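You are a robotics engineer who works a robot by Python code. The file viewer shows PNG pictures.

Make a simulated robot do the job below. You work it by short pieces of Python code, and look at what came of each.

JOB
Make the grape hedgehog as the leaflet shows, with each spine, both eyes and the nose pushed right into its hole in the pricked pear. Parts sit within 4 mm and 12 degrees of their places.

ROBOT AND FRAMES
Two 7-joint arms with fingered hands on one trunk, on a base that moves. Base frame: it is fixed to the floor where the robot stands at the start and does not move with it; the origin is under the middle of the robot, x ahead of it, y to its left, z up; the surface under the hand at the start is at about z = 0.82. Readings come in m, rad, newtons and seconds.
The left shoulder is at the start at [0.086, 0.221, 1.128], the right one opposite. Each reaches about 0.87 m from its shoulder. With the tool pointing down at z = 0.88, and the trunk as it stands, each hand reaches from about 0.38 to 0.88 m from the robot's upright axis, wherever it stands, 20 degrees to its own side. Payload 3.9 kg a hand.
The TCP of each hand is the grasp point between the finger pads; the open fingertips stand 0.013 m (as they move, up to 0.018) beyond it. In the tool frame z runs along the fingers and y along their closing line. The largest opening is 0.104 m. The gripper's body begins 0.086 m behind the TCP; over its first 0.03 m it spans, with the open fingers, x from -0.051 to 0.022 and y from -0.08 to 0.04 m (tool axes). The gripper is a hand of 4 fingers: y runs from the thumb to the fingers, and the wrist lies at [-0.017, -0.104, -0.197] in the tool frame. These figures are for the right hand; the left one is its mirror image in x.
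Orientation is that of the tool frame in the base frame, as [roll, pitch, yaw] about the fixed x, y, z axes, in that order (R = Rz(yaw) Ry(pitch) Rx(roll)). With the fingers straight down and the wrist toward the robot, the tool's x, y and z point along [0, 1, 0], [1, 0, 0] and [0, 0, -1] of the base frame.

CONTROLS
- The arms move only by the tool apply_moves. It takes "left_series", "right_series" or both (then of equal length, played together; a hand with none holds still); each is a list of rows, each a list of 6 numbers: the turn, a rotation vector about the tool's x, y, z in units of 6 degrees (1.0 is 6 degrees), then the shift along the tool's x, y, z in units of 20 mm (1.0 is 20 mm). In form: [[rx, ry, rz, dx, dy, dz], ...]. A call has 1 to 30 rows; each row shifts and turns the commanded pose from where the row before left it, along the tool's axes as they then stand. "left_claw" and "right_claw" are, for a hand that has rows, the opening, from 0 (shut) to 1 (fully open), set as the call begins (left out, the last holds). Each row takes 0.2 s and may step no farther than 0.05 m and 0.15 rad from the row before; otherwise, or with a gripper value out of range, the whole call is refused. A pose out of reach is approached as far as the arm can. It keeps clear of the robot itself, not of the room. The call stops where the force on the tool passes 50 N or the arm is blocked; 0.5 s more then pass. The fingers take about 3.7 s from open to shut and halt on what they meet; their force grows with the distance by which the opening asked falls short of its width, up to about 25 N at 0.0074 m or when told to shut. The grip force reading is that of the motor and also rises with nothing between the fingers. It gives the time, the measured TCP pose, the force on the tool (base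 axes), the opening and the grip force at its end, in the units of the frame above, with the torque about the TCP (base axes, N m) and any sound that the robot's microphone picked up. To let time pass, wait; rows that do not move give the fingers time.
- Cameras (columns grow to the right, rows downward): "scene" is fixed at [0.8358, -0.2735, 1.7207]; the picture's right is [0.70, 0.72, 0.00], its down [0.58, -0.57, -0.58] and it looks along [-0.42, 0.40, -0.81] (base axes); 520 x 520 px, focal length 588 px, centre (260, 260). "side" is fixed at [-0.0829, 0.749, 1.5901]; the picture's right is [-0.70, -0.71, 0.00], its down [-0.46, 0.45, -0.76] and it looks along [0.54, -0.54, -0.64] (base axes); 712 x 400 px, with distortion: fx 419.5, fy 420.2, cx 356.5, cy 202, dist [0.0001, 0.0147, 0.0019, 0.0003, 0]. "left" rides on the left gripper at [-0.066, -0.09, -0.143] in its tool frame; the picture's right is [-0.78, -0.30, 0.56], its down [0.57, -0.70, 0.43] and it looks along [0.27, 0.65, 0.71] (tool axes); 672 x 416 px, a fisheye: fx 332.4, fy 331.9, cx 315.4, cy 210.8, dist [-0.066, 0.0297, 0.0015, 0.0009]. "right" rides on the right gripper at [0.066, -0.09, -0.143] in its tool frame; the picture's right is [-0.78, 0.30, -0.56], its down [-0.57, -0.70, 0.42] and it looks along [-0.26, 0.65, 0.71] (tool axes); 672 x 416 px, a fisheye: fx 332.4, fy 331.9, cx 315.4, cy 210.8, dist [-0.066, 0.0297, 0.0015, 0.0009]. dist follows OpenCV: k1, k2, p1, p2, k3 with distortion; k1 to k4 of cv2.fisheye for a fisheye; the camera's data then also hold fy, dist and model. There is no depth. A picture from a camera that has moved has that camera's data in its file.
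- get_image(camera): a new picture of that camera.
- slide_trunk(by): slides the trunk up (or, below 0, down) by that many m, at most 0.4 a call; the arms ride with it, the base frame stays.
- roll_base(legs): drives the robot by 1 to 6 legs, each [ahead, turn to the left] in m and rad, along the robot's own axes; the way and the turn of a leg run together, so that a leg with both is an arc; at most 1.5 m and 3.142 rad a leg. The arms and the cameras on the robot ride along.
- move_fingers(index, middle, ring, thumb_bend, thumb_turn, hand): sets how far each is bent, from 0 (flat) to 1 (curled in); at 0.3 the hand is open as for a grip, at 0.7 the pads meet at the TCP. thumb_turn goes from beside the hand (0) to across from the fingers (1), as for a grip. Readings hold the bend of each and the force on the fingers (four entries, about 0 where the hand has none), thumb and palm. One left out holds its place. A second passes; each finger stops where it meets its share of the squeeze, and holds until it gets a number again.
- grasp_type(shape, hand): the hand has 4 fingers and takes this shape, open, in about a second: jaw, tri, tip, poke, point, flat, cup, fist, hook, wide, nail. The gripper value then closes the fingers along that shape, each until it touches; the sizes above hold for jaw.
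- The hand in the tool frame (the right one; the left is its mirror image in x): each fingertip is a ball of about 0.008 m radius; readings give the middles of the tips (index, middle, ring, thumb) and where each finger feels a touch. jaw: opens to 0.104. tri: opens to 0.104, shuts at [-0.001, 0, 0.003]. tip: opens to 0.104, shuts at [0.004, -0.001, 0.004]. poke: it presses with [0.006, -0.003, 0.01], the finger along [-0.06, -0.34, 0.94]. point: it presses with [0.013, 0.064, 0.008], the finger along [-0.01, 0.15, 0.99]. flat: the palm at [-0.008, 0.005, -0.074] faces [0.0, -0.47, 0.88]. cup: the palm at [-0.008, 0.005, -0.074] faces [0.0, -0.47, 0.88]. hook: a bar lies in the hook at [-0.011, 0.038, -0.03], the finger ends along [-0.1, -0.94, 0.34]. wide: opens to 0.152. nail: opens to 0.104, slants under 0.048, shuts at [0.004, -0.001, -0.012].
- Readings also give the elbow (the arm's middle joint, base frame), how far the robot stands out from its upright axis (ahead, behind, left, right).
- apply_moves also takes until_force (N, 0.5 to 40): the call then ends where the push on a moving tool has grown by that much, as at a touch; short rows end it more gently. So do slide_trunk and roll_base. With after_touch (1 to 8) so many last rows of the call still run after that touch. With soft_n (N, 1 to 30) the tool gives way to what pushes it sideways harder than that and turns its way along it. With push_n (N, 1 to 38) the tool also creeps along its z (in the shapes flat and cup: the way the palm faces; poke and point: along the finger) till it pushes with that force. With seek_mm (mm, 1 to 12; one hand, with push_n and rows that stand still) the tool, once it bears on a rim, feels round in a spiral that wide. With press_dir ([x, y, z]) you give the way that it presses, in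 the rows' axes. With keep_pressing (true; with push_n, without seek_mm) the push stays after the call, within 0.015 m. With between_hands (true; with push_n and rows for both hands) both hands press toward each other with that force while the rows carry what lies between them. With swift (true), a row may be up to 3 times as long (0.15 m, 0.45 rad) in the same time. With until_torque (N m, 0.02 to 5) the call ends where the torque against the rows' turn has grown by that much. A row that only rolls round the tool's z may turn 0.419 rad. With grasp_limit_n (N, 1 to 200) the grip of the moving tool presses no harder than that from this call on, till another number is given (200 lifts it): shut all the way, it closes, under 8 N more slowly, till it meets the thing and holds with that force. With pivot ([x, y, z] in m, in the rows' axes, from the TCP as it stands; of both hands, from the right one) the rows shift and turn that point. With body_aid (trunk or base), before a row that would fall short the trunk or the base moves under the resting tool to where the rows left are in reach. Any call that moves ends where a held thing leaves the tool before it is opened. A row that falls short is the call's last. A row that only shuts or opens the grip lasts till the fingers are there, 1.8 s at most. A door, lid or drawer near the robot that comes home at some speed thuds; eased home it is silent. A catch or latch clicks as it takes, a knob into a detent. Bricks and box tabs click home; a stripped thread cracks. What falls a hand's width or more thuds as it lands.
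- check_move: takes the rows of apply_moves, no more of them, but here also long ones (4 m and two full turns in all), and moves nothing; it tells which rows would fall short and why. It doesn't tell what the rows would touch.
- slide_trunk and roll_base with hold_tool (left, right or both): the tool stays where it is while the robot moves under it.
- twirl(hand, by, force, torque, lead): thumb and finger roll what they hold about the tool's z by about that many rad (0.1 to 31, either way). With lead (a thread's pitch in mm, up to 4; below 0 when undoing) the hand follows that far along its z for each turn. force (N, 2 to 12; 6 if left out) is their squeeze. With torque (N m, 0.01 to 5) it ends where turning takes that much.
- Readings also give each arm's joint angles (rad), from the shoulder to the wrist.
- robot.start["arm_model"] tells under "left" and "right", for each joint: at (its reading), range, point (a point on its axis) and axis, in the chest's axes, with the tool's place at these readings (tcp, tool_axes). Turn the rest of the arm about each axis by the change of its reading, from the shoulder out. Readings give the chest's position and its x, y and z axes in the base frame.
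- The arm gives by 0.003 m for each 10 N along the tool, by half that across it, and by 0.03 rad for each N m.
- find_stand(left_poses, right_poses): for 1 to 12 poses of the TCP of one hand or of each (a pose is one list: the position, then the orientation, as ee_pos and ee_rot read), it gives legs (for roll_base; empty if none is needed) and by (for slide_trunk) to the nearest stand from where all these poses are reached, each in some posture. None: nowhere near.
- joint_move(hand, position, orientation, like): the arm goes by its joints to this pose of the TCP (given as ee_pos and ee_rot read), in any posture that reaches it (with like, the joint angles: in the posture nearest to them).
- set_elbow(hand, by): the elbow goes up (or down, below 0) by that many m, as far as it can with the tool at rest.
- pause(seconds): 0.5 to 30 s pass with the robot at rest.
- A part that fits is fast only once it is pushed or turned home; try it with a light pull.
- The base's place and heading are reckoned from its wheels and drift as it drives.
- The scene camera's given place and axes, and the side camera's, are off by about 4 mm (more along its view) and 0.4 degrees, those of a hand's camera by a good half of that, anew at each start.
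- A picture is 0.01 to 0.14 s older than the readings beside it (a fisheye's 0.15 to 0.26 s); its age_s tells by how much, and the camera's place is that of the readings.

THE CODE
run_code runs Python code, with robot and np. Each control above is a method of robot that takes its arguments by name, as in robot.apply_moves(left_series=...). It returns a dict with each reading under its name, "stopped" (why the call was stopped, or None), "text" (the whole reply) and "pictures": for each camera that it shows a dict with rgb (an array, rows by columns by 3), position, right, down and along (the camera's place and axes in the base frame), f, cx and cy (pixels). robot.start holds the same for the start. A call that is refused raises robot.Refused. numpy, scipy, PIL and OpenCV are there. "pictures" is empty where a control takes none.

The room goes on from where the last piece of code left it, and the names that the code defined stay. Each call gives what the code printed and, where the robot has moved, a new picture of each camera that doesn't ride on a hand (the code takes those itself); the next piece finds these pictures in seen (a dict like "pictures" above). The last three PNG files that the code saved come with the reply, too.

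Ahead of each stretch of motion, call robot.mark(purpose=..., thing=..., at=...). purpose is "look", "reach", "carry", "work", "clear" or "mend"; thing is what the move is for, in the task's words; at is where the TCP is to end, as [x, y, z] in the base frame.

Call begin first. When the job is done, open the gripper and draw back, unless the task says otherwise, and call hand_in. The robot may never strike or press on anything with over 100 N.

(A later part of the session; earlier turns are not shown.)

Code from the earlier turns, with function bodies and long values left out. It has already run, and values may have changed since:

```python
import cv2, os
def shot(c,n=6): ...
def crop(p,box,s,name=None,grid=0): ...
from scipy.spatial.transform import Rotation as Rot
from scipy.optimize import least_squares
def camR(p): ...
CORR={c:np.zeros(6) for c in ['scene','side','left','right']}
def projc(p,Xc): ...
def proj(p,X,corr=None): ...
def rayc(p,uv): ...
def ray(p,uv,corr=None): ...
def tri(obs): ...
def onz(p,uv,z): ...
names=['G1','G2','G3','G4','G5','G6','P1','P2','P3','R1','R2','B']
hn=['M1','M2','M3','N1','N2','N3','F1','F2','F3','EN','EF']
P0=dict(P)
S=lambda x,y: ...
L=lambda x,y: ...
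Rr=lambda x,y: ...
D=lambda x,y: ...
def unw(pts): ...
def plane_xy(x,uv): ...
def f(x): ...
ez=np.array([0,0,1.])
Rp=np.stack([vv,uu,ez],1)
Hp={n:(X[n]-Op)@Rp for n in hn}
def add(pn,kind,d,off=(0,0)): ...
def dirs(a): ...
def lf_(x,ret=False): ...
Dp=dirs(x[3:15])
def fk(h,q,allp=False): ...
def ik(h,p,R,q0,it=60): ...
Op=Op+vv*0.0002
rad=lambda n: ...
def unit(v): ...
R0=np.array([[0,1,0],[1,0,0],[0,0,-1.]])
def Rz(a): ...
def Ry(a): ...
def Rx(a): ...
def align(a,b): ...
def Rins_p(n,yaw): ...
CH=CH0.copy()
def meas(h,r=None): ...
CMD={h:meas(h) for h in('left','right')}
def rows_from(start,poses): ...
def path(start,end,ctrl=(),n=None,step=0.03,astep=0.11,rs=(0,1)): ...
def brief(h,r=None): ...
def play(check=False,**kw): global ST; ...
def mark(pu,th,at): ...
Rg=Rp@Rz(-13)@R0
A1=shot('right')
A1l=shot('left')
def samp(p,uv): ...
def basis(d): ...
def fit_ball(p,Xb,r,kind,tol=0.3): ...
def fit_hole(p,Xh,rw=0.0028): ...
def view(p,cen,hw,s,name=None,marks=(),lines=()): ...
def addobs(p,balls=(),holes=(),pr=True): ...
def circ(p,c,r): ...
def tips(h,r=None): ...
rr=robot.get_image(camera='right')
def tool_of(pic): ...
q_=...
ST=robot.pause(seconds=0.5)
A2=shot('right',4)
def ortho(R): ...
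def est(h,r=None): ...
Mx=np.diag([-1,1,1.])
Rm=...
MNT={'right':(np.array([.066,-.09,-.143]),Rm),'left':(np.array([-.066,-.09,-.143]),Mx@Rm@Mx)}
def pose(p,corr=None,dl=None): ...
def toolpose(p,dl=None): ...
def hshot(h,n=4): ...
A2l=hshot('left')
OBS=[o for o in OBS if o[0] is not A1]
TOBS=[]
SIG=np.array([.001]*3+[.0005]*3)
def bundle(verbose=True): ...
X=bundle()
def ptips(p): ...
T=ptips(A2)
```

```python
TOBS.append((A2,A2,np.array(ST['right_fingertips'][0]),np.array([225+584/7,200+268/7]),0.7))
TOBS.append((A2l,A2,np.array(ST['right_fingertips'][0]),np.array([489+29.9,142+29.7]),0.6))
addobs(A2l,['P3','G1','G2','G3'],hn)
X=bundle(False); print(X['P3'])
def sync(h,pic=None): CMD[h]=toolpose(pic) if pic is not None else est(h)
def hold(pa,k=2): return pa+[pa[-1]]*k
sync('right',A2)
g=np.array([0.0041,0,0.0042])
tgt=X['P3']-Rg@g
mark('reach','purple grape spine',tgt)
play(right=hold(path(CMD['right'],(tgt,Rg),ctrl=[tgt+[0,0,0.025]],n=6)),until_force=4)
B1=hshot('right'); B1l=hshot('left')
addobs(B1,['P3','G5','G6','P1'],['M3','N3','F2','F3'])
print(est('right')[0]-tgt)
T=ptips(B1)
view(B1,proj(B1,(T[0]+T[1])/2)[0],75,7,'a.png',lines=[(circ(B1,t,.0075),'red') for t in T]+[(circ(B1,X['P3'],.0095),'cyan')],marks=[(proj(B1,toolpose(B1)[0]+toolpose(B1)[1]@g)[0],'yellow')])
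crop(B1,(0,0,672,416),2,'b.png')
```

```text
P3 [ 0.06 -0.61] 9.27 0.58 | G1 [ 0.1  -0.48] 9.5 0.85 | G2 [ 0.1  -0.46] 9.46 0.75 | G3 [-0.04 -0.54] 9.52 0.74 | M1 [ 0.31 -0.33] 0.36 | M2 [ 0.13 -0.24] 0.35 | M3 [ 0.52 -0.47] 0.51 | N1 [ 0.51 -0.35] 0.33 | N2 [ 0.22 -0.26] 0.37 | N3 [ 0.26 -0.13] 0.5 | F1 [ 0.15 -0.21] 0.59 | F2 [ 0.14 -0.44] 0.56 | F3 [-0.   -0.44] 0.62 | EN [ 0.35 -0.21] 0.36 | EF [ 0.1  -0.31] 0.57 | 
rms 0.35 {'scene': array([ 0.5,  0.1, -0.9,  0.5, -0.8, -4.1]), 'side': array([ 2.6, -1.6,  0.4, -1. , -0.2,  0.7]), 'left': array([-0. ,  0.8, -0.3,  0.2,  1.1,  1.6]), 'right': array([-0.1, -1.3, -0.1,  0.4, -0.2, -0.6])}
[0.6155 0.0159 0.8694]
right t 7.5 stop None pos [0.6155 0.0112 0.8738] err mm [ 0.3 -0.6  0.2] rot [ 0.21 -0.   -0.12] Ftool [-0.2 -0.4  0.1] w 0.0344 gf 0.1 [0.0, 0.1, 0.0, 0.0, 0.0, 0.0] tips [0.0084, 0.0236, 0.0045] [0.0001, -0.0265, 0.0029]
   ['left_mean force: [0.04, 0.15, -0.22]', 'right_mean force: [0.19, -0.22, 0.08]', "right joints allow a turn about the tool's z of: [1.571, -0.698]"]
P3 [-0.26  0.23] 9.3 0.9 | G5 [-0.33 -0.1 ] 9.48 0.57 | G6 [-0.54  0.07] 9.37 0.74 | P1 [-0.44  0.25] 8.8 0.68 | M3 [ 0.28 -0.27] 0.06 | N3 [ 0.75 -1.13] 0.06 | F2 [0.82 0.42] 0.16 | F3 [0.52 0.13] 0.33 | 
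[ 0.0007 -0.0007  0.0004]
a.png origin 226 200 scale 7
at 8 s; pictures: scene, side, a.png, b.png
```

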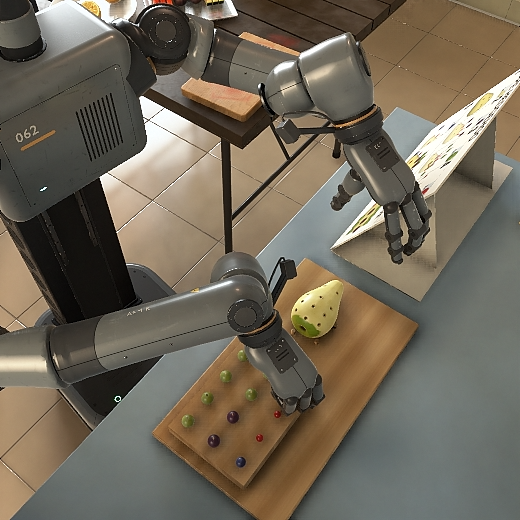

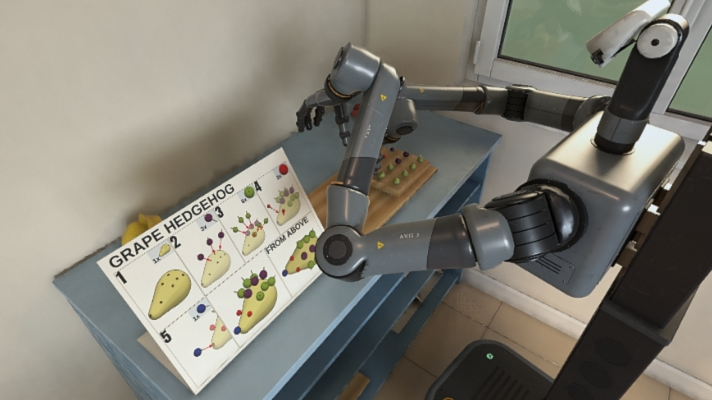

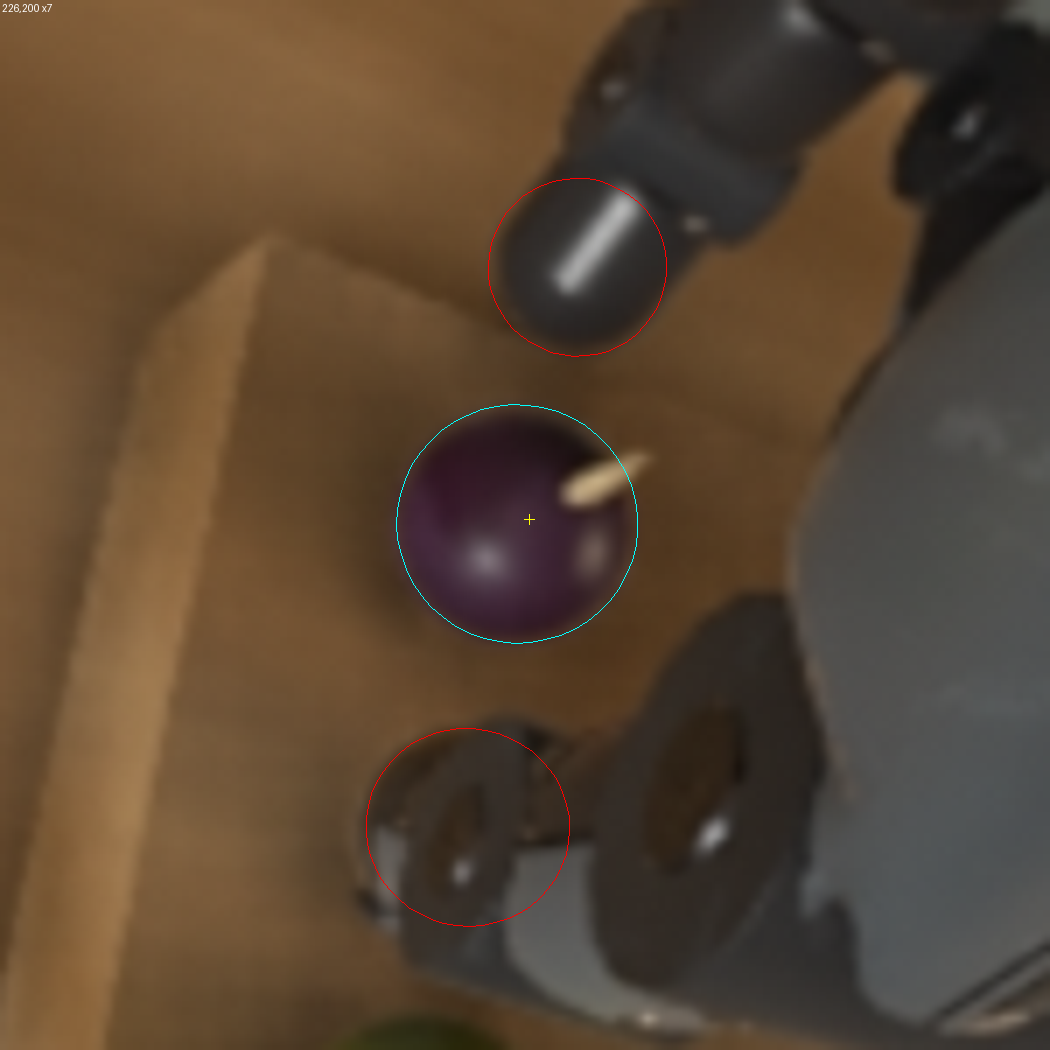

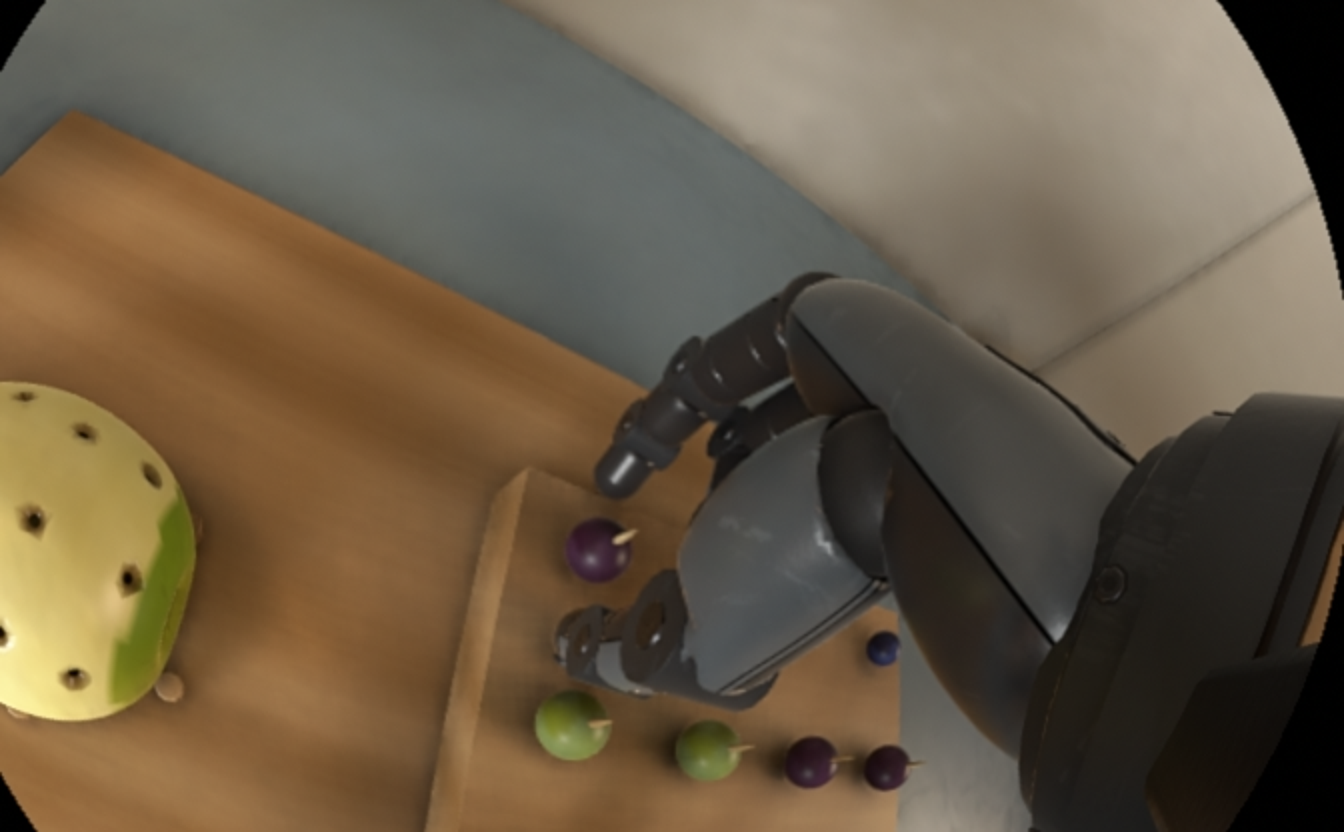

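```python
addobs(B1,['B','P2'],['M2','F1'])
X=bundle(False)
sync('right',B1); print((CMD['right'][1].T@(X['P3']-CMD['right'][0])*1000))
tgt=X['P3']-Rg@g
play(right=hold([(tgt,Rg)],6),right_claw=0,grasp_limit_n=8)
C1=hshot('right'); T=ptips(C1)
addobs(C1,['P3','G5','G6','P1'],['M3','N3','F2','F3']); OBS=[o for o in OBS if o[0] is not C1]
view(C1,(301,275),75,7,'a.png',lines=[(circ(C1,t,.0075),'red') for t in T]+[(circ(C1,X['P3'],.0095),'cyan')],marks=[(proj(C1,toolpose(C1)[0]+toolpose(C1)[1]@g)[0],'yellow')])
```

```text
B [-0.55  0.74] 6.88 0.64 | P2 [-1.22  0.67] 8.09 0.53 | M2 [ 1.25 -0.2 ] 0.18 | F1 [ 1.12 -0.54] 0.41 | 
rms 0.37 {'scene': array([ 0.3,  0.3, -0.3,  0.4, -0.9, -4.2]), 'side': array([ 2.5, -1.5,  0.6, -1.1, -0.2,  0.6]), 'left': array([0. , 1.1, 0. , 0.1, 1.2, 1.7]), 'right': array([ 0.1, -1.3, -0.7,  0.4, -0.2, -0.7])}
[ 4.6043 -0.6241  5.1655]
right t 9.4 stop None pos [0.6153 0.0111 0.8717] err mm [ 0.  -0.6 -1.6] rot [0.15 0.06 0.34] Ftool [ 0.4 -1.9 -0.5] w 0.0158 gf 7.6 [5.4, 0.1, 0.0, 0.0, 7.9, 0.0] tips [0.007, 0.0173, 0.0041] [-0.0015, -0.0117, 0.0032]
   ['left_mean force: [0.34, 0.36, 0.15]', 'right_mean force: [-0.84, -0.02, 1.23]', 'right_touch: [[0.007, 0.011, 0.0037], -, -, [0.0013, -0.007, 0.0043]]', "right joints allow a turn about the tool's z of: [1.571, -0.698]"]
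P3 [ 2.24 -2.64] 9.12 0.44 | G5 [ 0.47 -0.52] 9.51 0.58 | G6 [ 0.12 -0.3 ] 9.38 0.58 | P1 [ 0.11 -0.12] 8.8 0.82 | M3 [ 1.36 -0.24] 0.06 | N3 [ 1.38 -0.7 ] 0.06 | F2 [1.32 0.17] 0.15 | F3 [ 1.3  -0.05] 0.35 | 
a.png origin 226 200 scale 7
at 9 s; pictures: scene, side, a.png
```

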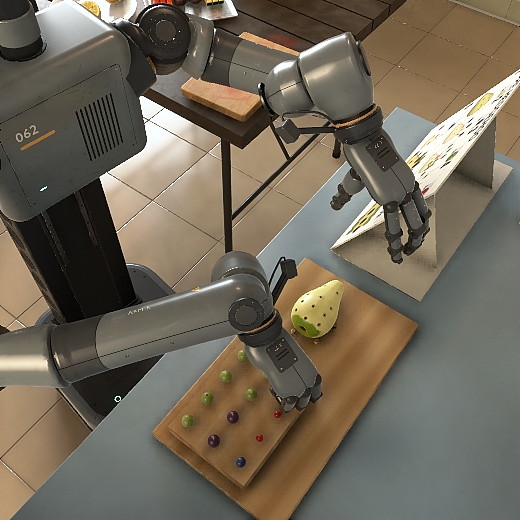

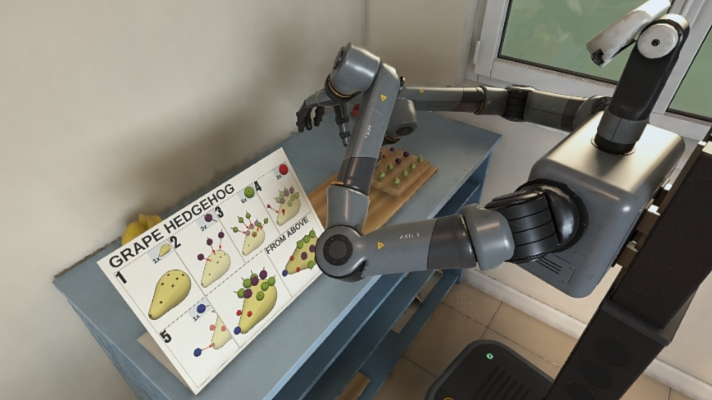

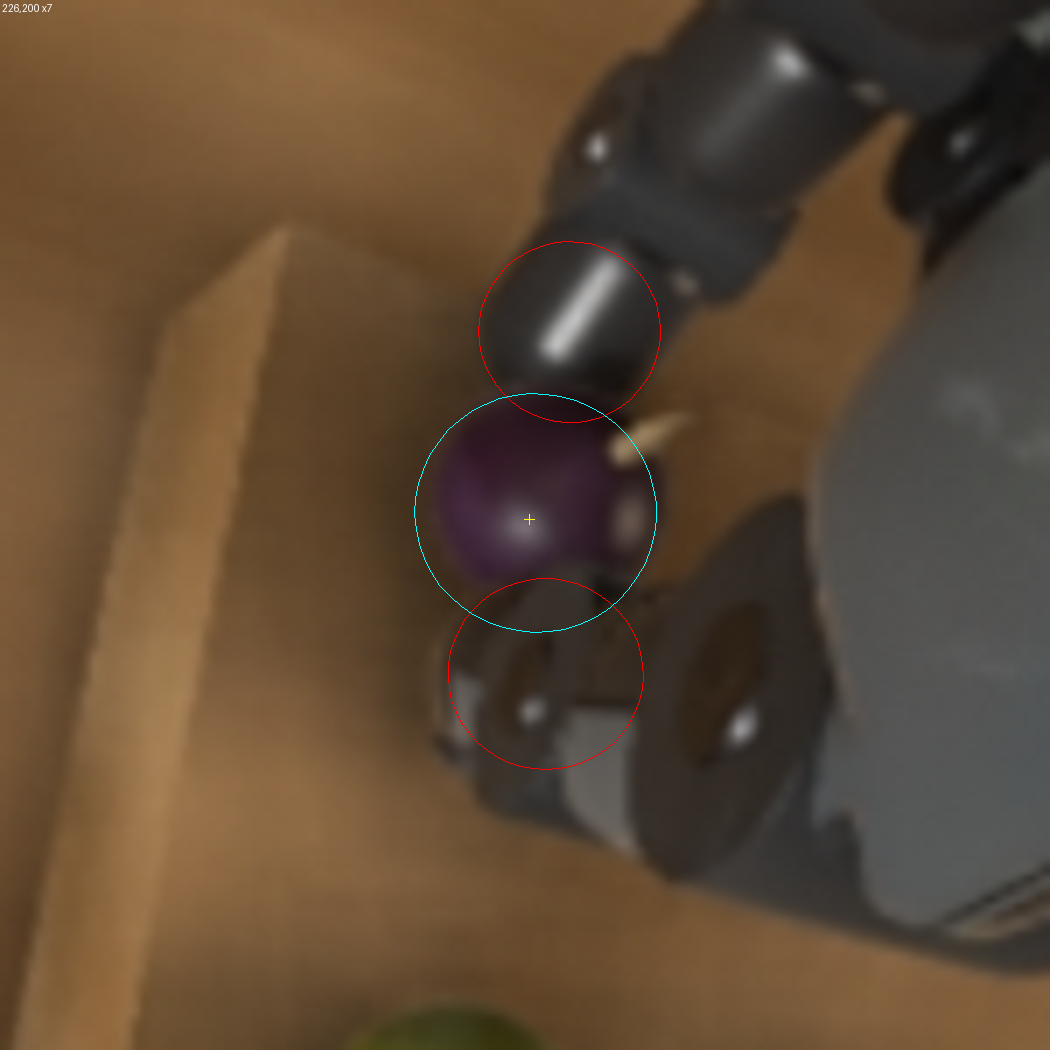

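```python
p0,R_=CMD['right']
p1=p0+R_@[0.0005,-0.0015,0]
mark('carry','purple grape spine',X['M2']+[0,0,0.045])
play(right=hold([(p1+[0,0,z],R_) for z in (0.003,0.010,0.020,0.032,0.046,0.058)]))
D1=hshot('right'); D1l=hshot('left'); D1s=shot('scene'); D1d=shot('side')
tp,tR=toolpose(D1); gc=tp+tR@[0.0036,0.0021,0.004]
def stick(p,c,d,L=0.032): return [(proj(p,c+d*L)[0],'red'),(proj(p,c)[0],'yellow'),(proj(p,c-d*0.018)[0],'red')]
view(D1,(301,275),60,8,'a.png',marks=stick(D1,gc,tR[:,2]))
view(D1l,proj(D1l,gc)[0],40,10,'b.png',marks=stick(D1l,gc,tR[:,2]))
view(D1d,proj(D1d,gc)[0],30,12,'c.png',marks=stick(D1d,gc,tR[:,2]))
```

```text
right t 11.2 stop None pos [0.6138 0.0128 0.9314] err mm [-0.   0.5  0.1] rot [0.15 0.06 0.34] Ftool [ 0.3  0.5 -0.5] w 0.0186 gf 3.4 [2.9, 0.1, 0.0, 0.1, 2.9, 0.0] tips [0.0083, 0.018, 0.0038] [0.0002, -0.0121, 0.0019]
   ['left_mean force: [0.2, -0.66, -0.19]', 'right_mean force: [0.02, 0.05, -0.23]', 'right_touch: [[0.0071, 0.0123, 0.0047], -, -, [0.0021, -0.0061, 0.0031]]', "right joints allow a turn about the tool's z of: [1.745, -0.698]"]
a.png origin 241 215 scale 8
b.png origin 493 139 scale 10
c.png origin 337 122 scale 12
at 11 s; pictures: scene, side, a.png, b.png, c.png
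```

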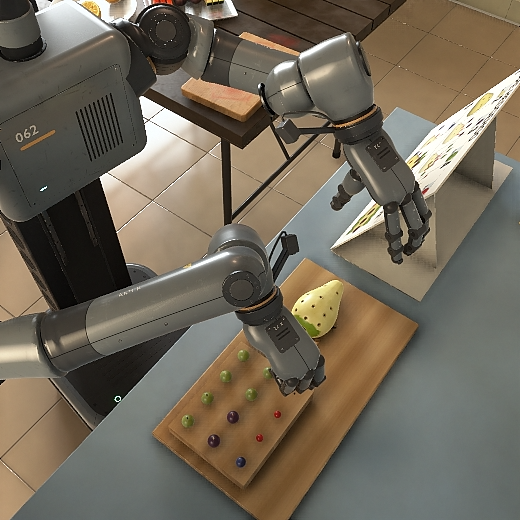

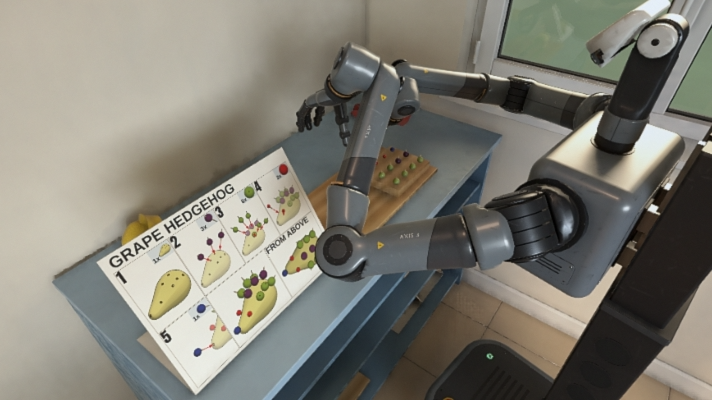

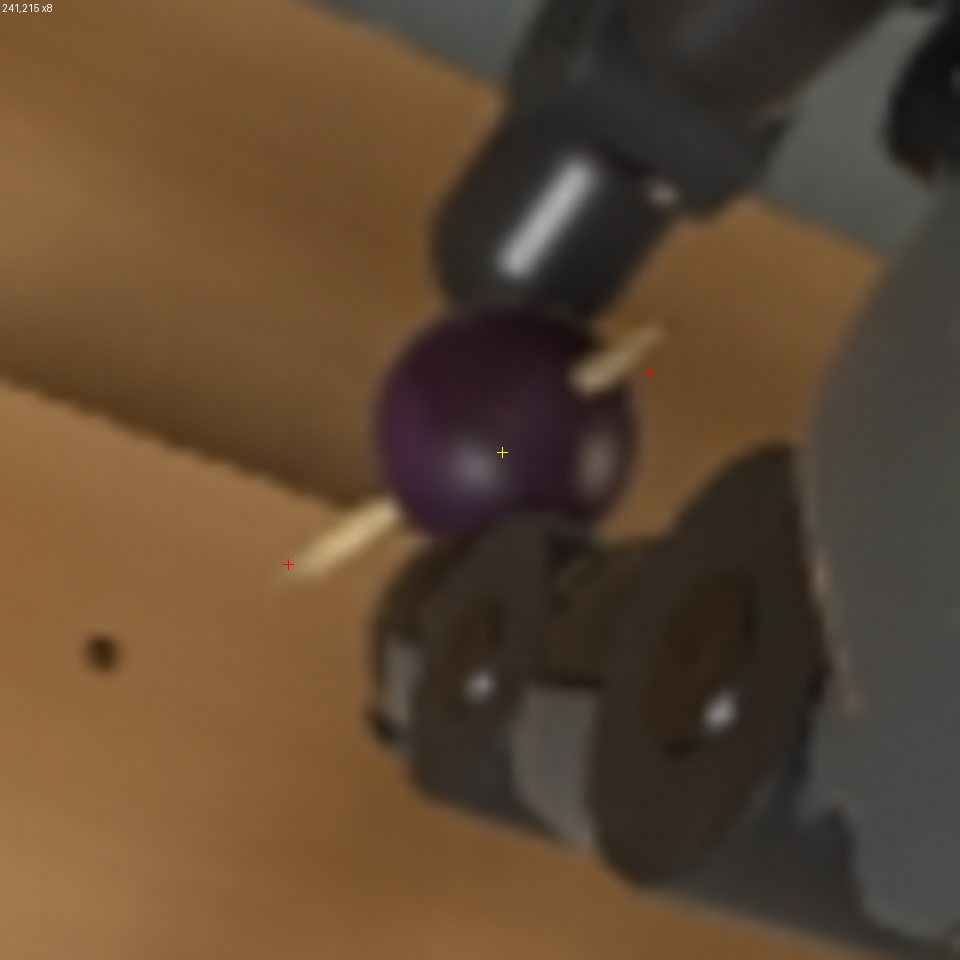

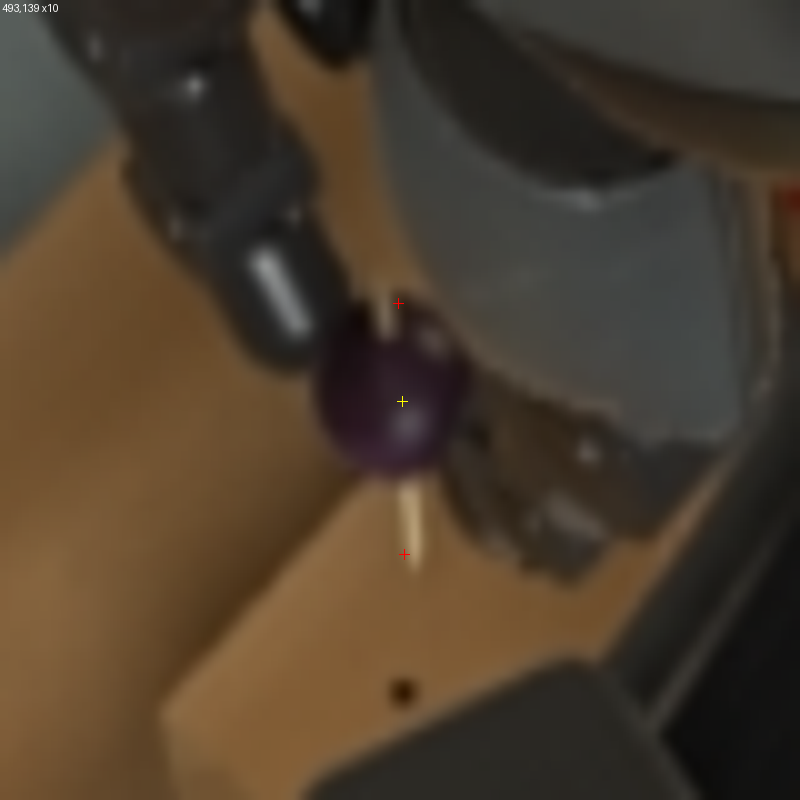

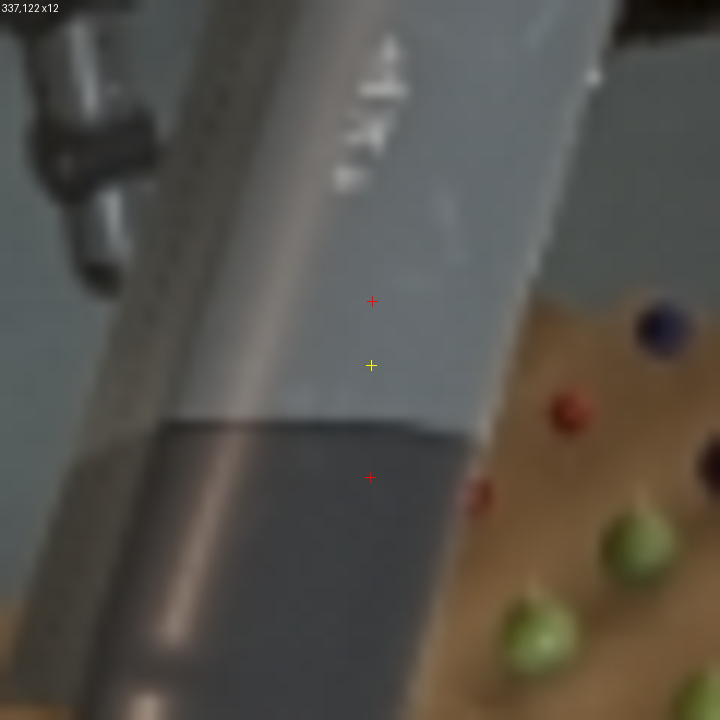

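```python
def onaxis(p,uv,c,d):
    o,v=ray(p,uv); s=np.linalg.lstsq(np.stack([d,-v],1),o-c,rcond=None)[0]; return s[0],np.linalg.norm(c+d*s[0]-o-v*s[1])
print('top',onaxis(B1,np.array([652,456])/7+[226,200],X['P3'],ez),'exit',onaxis(B1,np.array([574,495])/7+[226,200],X['P3'],ez))
print('rack hole',onaxis(D1,np.array([102,653])/8+[241,215],X['P3'],ez),onaxis(D1l,np.array([403,692])/10+[493,139],X['P3'],ez))
def fit_part(own,obs,L,T=0.0185,r=0.0095,d0=(0,0,1),sL=0.0003,sd0=0.1):
    tp,tR=toolpose(own); ft=np.array(own['st'][own['name']+'_fingertips']); mid=(ft[0]+ft[3])/2; d0=unit(d0); a,b=basis(d0); ax=unit(ft[0]-ft[3])
    def f(x):
        c=x[:3]; d=unit(d0+a*x[3]+b*x[4]); res=[]
        for p,k,uv,sg in obs:
            res+=list((proj(p,tp+tR@(c+d*{'c':0,'tip':x[5],'top':-T,'exit':-r}[k]))[0]-uv)/sg)
        return np.r_[res,(c-mid)/0.002,(c-mid)@ax/0.0005,x[3:5]/sd0,(x[5]-L)/sL]
    s=least_squares(f,np.r_[mid,0,0,L],x_scale=[1e-3]*3+[.03,.03,1e-3]); x=s.x; d=unit(d0+a*x[3]+b*x[4])
    print('c',(x[:3]*1000).round(1),'mid',(mid*1000).round(1),'d',d.round(3),'L',round(x[5]*1000,1),'tip',((x[:3]+d*x[5])*1000).round(1),'res',s.fun.round(1))
    return x[:3],d,x[5]
o_=lambda x,y:np.array([x,y])/8+[241,215]; l_=lambda x,y:np.array([x,y])/10+[493,139]
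print(fit_ball(D1,gc,.0095,'P'),o_(506,430),fit_ball(D1l,gc,.0095,'P'),l_(390,391))
part=fit_part(D1,[(D1,'c',o_(506,430),.3),(D1,'tip',o_(272,586),.6),(D1,'top',o_(664,328),.6),(D1,'exit',o_(583,381),.5),(D1l,'c',l_(390,391),.6),(D1l,'tip',l_(417,577),.8)],0.033,sL=0.003)
```

```text
top (np.float64(0.018973361792639386), np.float64(9.730045266060146e-05)) exit (np.float64(0.008573319108777703), np.float64(2.814164454990839e-05))
rack hole (np.float64(-0.010113075211025871), np.float64(0.000546843030614462)) (np.float64(-0.007620410714874797), np.float64(0.00022939159652075224))
(array([304.6033, 268.5946]), np.float64(0.009227554995171347), np.float64(0.5416666666666666)) [304.25 268.75] (array([531.481 , 179.5064]), np.float64(0.007342441633543518), np.float64(0.3472222222222222)) [532.  178.1]
c [4.4 2.9 2.7] mid [4.2 2.9 2.8] d [-0.018 -0.079  0.997] L 34.5 tip [ 3.8  0.2 37.1] res [ 0.2  0.5 -0.2 -0.1 -0.3 -0.3  0.2 -0.3  0.2  0.3 -0.5 -0.5  0.1 -0.  -0.1  0.1 -0.1  0.8  0.5]
at 11 s; pictures: none, as the robot has not moved
```

```python
def refit_pear():
    global Op,Rp,Hw,Dw
    A=np.array([Hp[n] for n in hn]); B=np.array([X[n] for n in hn])
    s=least_squares(lambda x:(A@Rz(x[3]).T+x[:3]-B).ravel(),np.r_[Op,9.0],x_scale=[1e-3]*3+[1]); Op=s.x[:3]; Rp=Rz(s.x[3])
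    print('pear',s.x,'max res mm',np.abs(s.fun).max()*1000)
    Hw={n:(Op+Rp@Hp[n]+X.get(n,Op+Rp@Hp[n]))/2 for n in Hp}; Dw={n:Rp@Dp[n] for n in Dp}
refit_pear()
def ins_pose(n,part,Rnom,h):
    c,d,L=part; R=align(Rnom@d,-Dw[n])@Rnom
    return Hw[n]+Dw[n]*h-R@(c+d*L),R
Rn=Rp@Rins_p('M2',-13)
end=ins_pose('M2',part,Rn,0.006)
pa=hold(path(CMD['right'],end,ctrl=[end[0]+Dw['M2']*0.035],n=10))
park=(np.array([0.43,0.45,1.10]),Rz(-25)@R0)
sync('left'); pl=hold(path(CMD['left'],park,ctrl=[np.array([0.45,0.27,1.12])],n=10))
print(play(right=pa,left=pl,check=True))
def leaf_d(p): return -0.861*(p[0]-0.4505)-0.12*(p[1]-0.2891)+0.494*(p[2]-0.82)
for (p,R),(p2,R2) in zip(pl,pa):
    f_=p+R@[0.045,0.075,0.01]; print(f_.round(3),round(leaf_d(f_),3),round(min(np.linalg.norm(p+R@a-p2-R2@b) for a in([0,-.06,0],[-.066,-.09,-.143],[0,-.04,-.06]) for b in([.066,-.09,-.143],[-.017,-.104,-.197])),3))
```

```text
pear [0.5413 0.1347 0.8323 8.7681] max res mm 0.6691428861526072
every row is in reach
left fingertips at the last pose, as now bent (base frame): [[0.478, 0.414, 1.098], [0.489, 0.435, 1.097], [0.499, 0.456, 1.101], [0.376, 0.475, 1.1]]
right fingertips at the last pose, as now bent (base frame): [[0.558, 0.131, 0.934], [0.532, 0.105, 0.987], [0.527, 0.085, 0.992], [0.527, 0.125, 0.934]]
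[0.636 0.246 1.075] -0.029 0.117
[0.617 0.258 1.081] -0.011 0.13
[0.596 0.277 1.087] 0.008 0.149
[0.574 0.302 1.093] 0.027 0.173
[0.555 0.331 1.096] 0.041 0.199
[0.54  0.362 1.097] 0.051 0.226
[0.53  0.393 1.096] 0.056 0.249
[0.523 0.421 1.094] 0.057 0.271
[0.519 0.444 1.092] 0.057 0.291
[0.517 0.459 1.09 ] 0.056 0.308
[0.517 0.459 1.09 ] 0.056 0.308
[0.517 0.459 1.09 ] 0.056 0.308
at 11 s; pictures: scene, side
```

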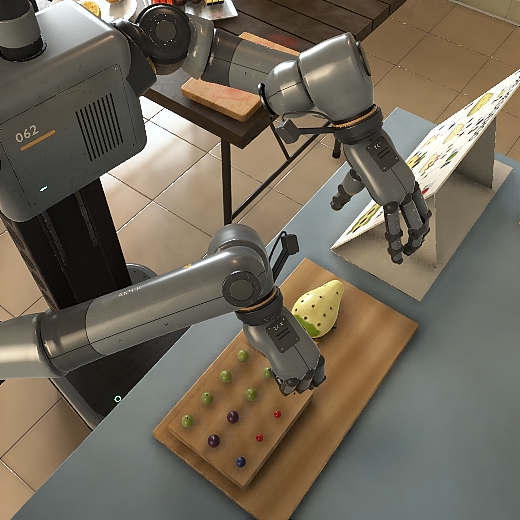

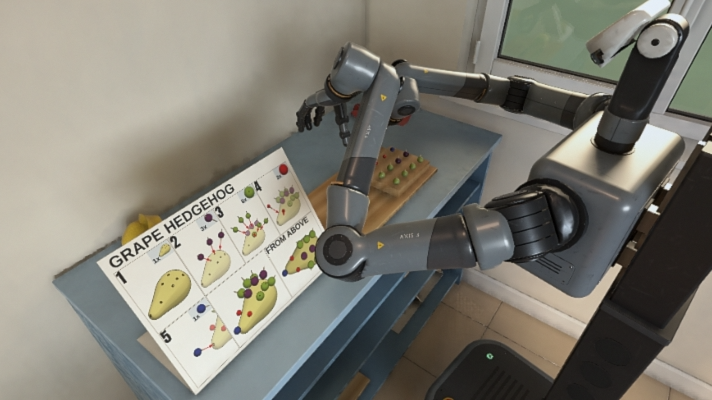

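```python
pl=hold(path(CMD['left'],park,ctrl=[np.array([0.42,0.22,1.17])],n=11))
pa=hold(path(CMD['right'],end,ctrl=[end[0]+Dw['M2']*0.035],n=11))
t=play(right=pa,left=pl,check=True); print(t); assert t.startswith('every')
mark('carry','purple grape spine',end[0])
play(right=pa,left=pl)
E1=hshot('right'); E1l=hshot('left')
def show(own,p,part,n,hw,s,name):
    tp,tR=toolpose(own); c,d,L=part; cw=tp+tR@c; dw=tR@d
    return view(p,proj(p,cw+dw*L*0.6)[0],hw,s,name,marks=[(proj(p,cw+dw*L)[0],'red'),(proj(p,cw)[0],'yellow')]+[(proj(p,Hw[m])[0],'cyan' if m==n else 'blue') for m in Hw])
show(E1,E1,part,'M2',75,7,'a.png'); show(E1,E1l,part,'M2',50,9,'b.png'); crop(E1l,(0,0,672,416),2,'c.png')
```

```text
every row is in reach
left fingertips at the last pose, as now bent (base frame): [[0.479, 0.414, 1.098], [0.489, 0.435, 1.097], [0.499, 0.456, 1.101], [0.376, 0.475, 1.1]]
right fingertips at the last pose, as now bent (base frame): [[0.558, 0.131, 0.934], [0.532, 0.104, 0.987], [0.527, 0.085, 0.992], [0.527, 0.125, 0.933]]
left t 14.0 stop None pos [0.4305 0.4503 1.1001] err mm [0.5 0.3 0.1] rot [ 0.21 -0.11 -0.03] Ftool [ 0.9 -0.3  0.1] w 0.1036 gf 0.0 [0.0, 0.0, 0.0, 0.1, 0.0, 0.0] tips [-0.0125, 0.059, 0.0032] [0.0001, -0.0601, 0.0006]
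   ['left_mean force: [-0.25, 0.4, 0.1]', 'right_mean force: [0.0, -0.13, 0.34]', 'right_touch: [[0.0062, 0.0118, 0.0035], -, -, [0.0027, -0.0057, 0.0031]]', "left joints allow a turn about the tool's z of: [1.222, -3.142]", "right joints allow a turn about the tool's z of: [2.094, -1.047]"]
right t 14.0 stop None pos [0.5388 0.1242 0.9347] err mm [ 0.1  0.4 -2.1] rot [ 0.15 -0.34  0.06] Ftool [-0.2 -0.1  0.3] w 0.019 gf 3.3 [2.4, 0.1, 0.0, 0.0, 2.4, 0.1] tips [0.0083, 0.018, 0.0038] [-0.001, -0.0132, 0.0026]
   ['left_mean force: [-0.25, 0.4, 0.1]', 'right_mean force: [0.0, -0.13, 0.34]', 'right_touch: [[0.0062, 0.0118, 0.0035], -, -, [0.0027, -0.0057, 0.0031]]', "left joints allow a turn about the tool's z of: [1.222, -3.142]", "right joints allow a turn about the tool's z of: [2.094, -1.047]"]
a.png origin 210 206 scale 7
b.png origin 422 26 scale 9
at 14 s; pictures: scene, side, a.png, b.png, c.png
```

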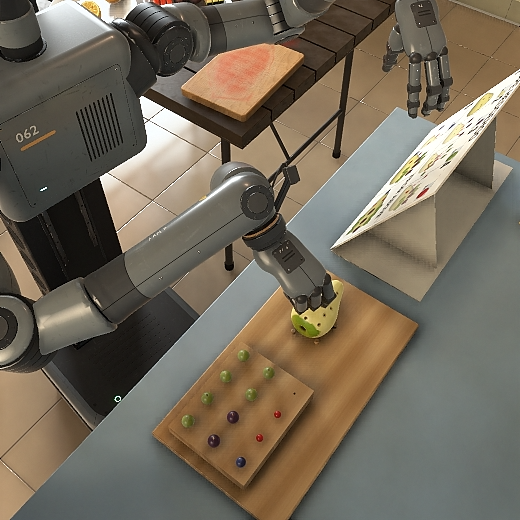

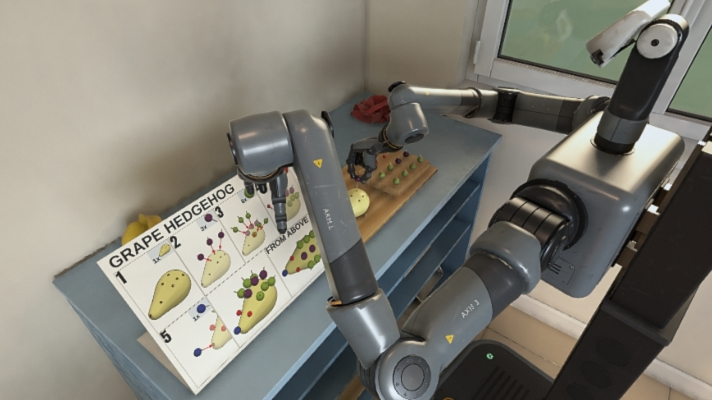

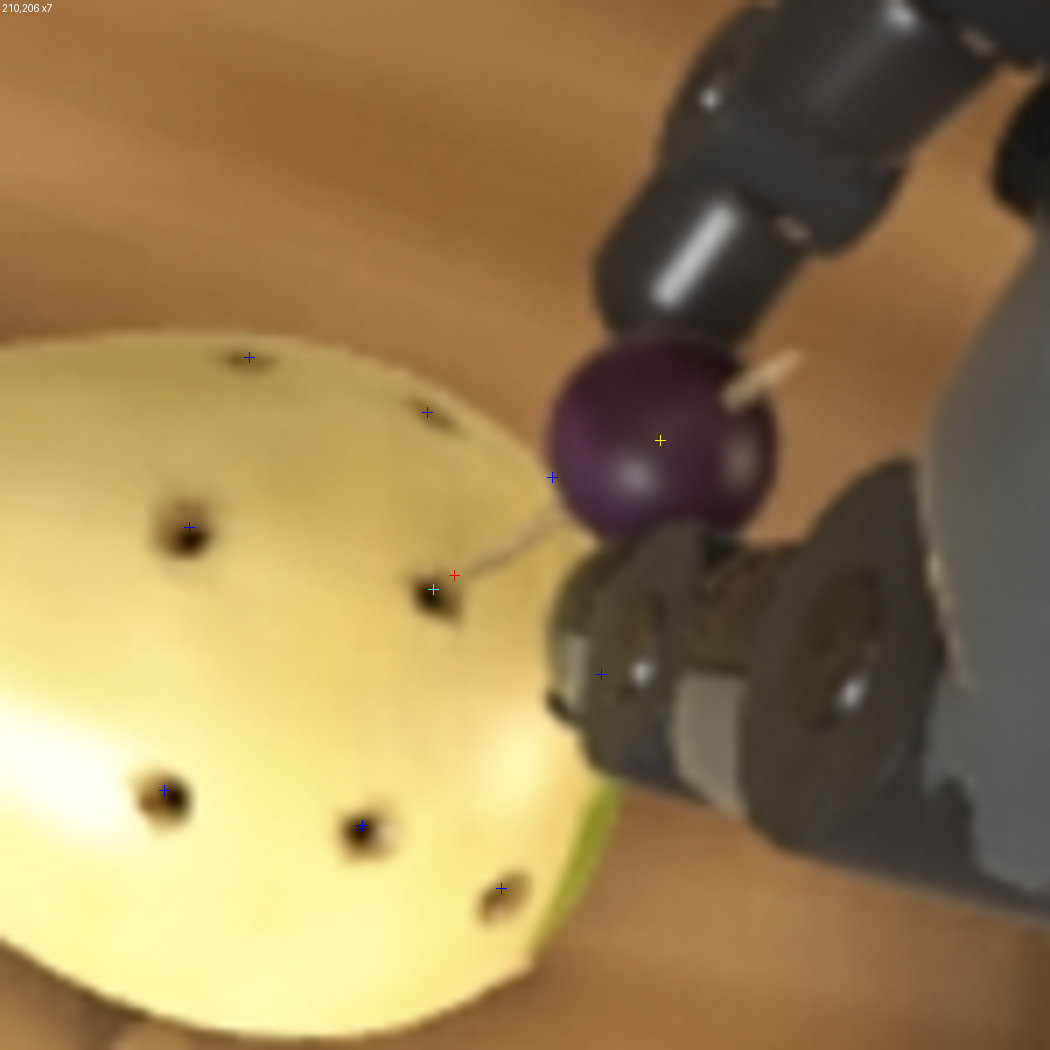

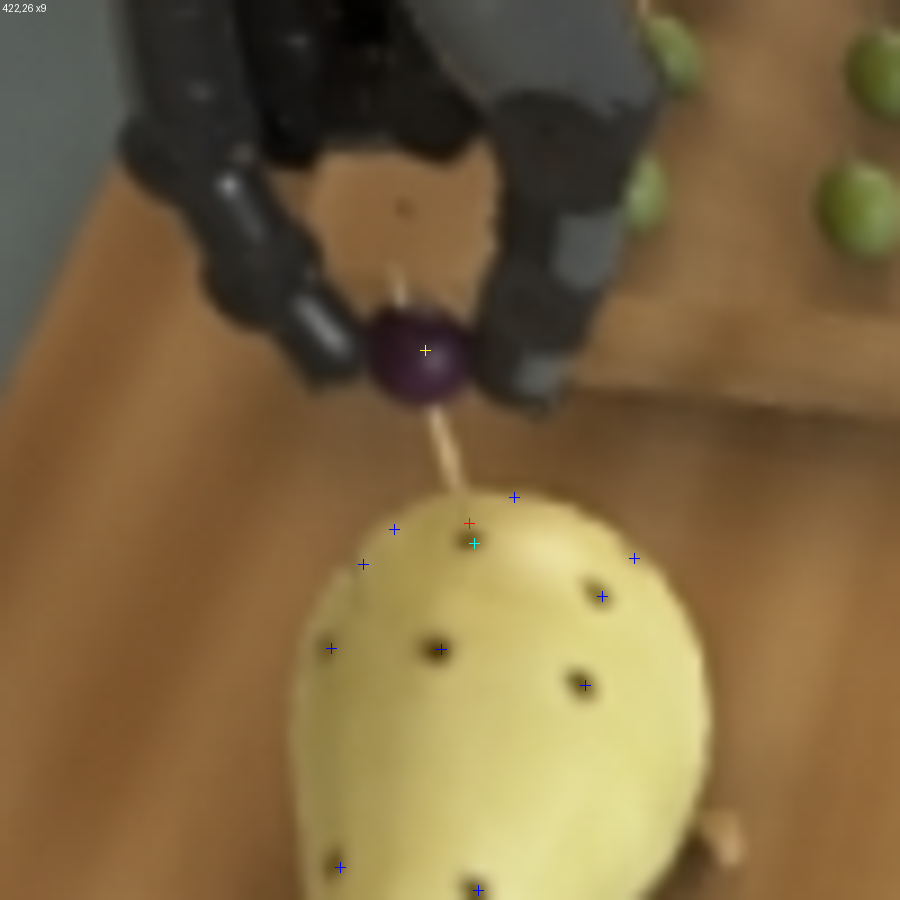

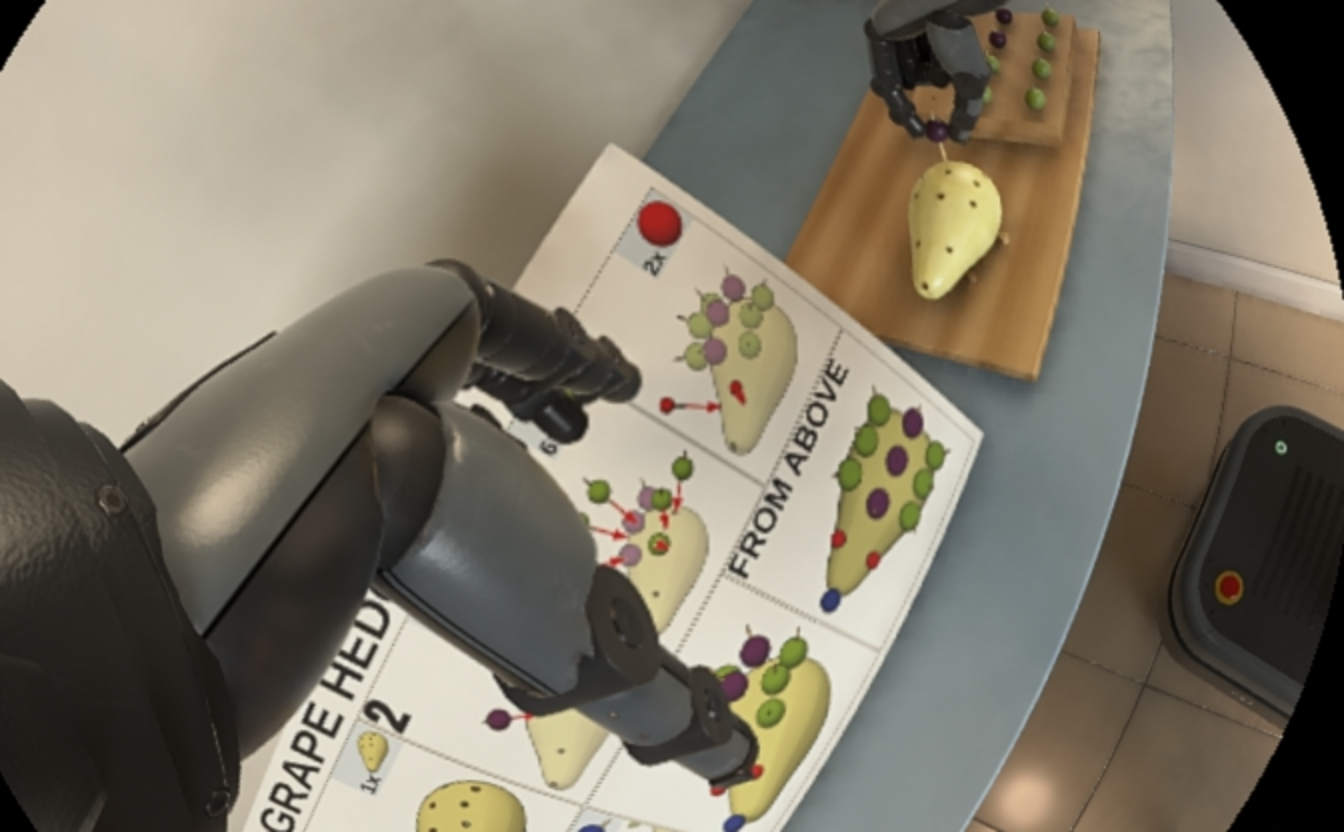

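```python
addobs(E1,[],['M1','M2','N1','N2','N3','EN']); addobs(E1l,['G1','G2','G3','P1'],['M1','M2','N1','N2','EN','EF'])
X=bundle(False); refit_pear()
o_=lambda x,y:np.array([x,y])/7+[210,206]; l_=lambda x,y:np.array([x,y])/9+[422,26]
part=fit_part(E1,[(E1,'c',o_(663,447),.3),(E1,'tip',o_(455,581),1),(E1,'top',o_(806,351),.6),(E1,'exit',o_(731,400),.5),(E1l,'c',l_(421,353),.5),(E1l,'top',l_(393,262),.8)],0.0345,T=0.019,r=0.009,d0=part[1],sd0=.05)
def rel(pic,part,n):
    tp,tR=toolpose(pic); c,d,L=part; e=tp+tR@(c+d*L)-Hw[n]; h=e@Dw[n]
    print('tip height mm',round(h*1000,1),'lateral(tool)',(tR.T@(e-h*Dw[n])*1000).round(1),'angle',np.degrees(np.arccos(-(tR@d)@Dw[n])).round(1)); return h
h=rel(E1,part,'M2'); sync('right',E1); Rn=CMD['right'][1]
pa=[ins_pose('M2',part,Rn,z) for z in (0.002,-0.001,-0.004,-0.008,-0.012,-0.016)]
mark('work','purple grape spine',ins_pose('M2',part,Rn,-0.025)[0])
play(right=hold(pa,3),until_force=2.5)
F1=hshot('right'); F1l=hshot('left'); rel(F1,part,'M2')
show(F1,F1,part,'M2',75,7,'a.png'); show(F1,F1l,part,'M2',50,9,'b.png')
```

```text
M1 [0.19 1.27] 0.21 | M2 [-0.06  0.94] 0.21 | N1 [0.94 1.14] 0.18 | N2 [-0.1   0.91] 0.18 | N3 [-0.08  1.43] 0.51 | EN [-0.2   1.12] 0.17 | 
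G1 [-0.06  0.17] 8.21 0.4 | G2 [-0.09 -0.09] 8.14 0.51 | G3 [-0.02 -0.08] 8.0 0.42 | P1 [-0.49 -0.01] 7.1 0.42 | M1 [-0.82  0.08] 0.5 | M2 [-0.8  -0.39] 0.71 | N1 [-0.5 -0.2] 0.58 | N2 [-0.58 -0.32] 0.69 | EN [-0.5   0.05] 0.56 | EF [-0.72 -0.46] 0.74 | 
rms 0.39 {'scene': array([-0.3,  0.2, -0.3,  0.5, -0.6, -3.9]), 'side': array([ 2.3, -1.5,  0.6, -1.1, -0.1,  0.8]), 'left': array([0.1, 1.5, 0. , 0.7, 1. , 2.3]), 'right': array([-0. , -1.3, -0.9,  0.3, -0.1,  0.2])}
pear [0.5416 0.1343 0.8315 8.7772] max res mm 0.6906778885485965
c [3.9 2.9 3. ] mid [3.6 2.4 3.2] d [-0.015 -0.09   0.996] L 34.5 tip [ 3.3 -0.2 37.4] res [ 0.1 -0.2 -0.1  0.4 -0.   0.  -0.8  1.  -0.4 -0.9 -0.3 -1.9  0.1  0.2 -0.1  1.  -0.1  0.2 -0.1]
tip height mm 4.6 lateral(tool) [ 0.2 -0.4 -0. ] angle 0.8
right t 16.0 stop None pos [0.539  0.127  0.9148] err mm [ 0.4 -0.4  0.2] rot [-0.27  0.08  0.36] Ftool [2.4 0.5 0.1] w 0.019 gf 3.5 [2.7, 0.0, 0.0, 0.1, 2.4, 0.1] tips [0.0083, 0.018, 0.0038] [-0.001, -0.0132, 0.0026]
   ['left_mean force: [-0.12, 0.18, -0.17]', 'right_mean force: [0.3, -0.1, 0.09]', 'right_touch: [[0.0067, 0.012, 0.0035], -, -, [0.0016, -0.0059, 0.0023]]', "right joints allow a turn about the tool's z of: [2.094, -1.047]"]
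tip height mm -15.8 lateral(tool) [-0.6  0.7  0.1] angle 0.3
a.png origin 210 207 scale 7
b.png origin 424 36 scale 9
at 16 s; pictures: scene, side, a.png, b.png
```

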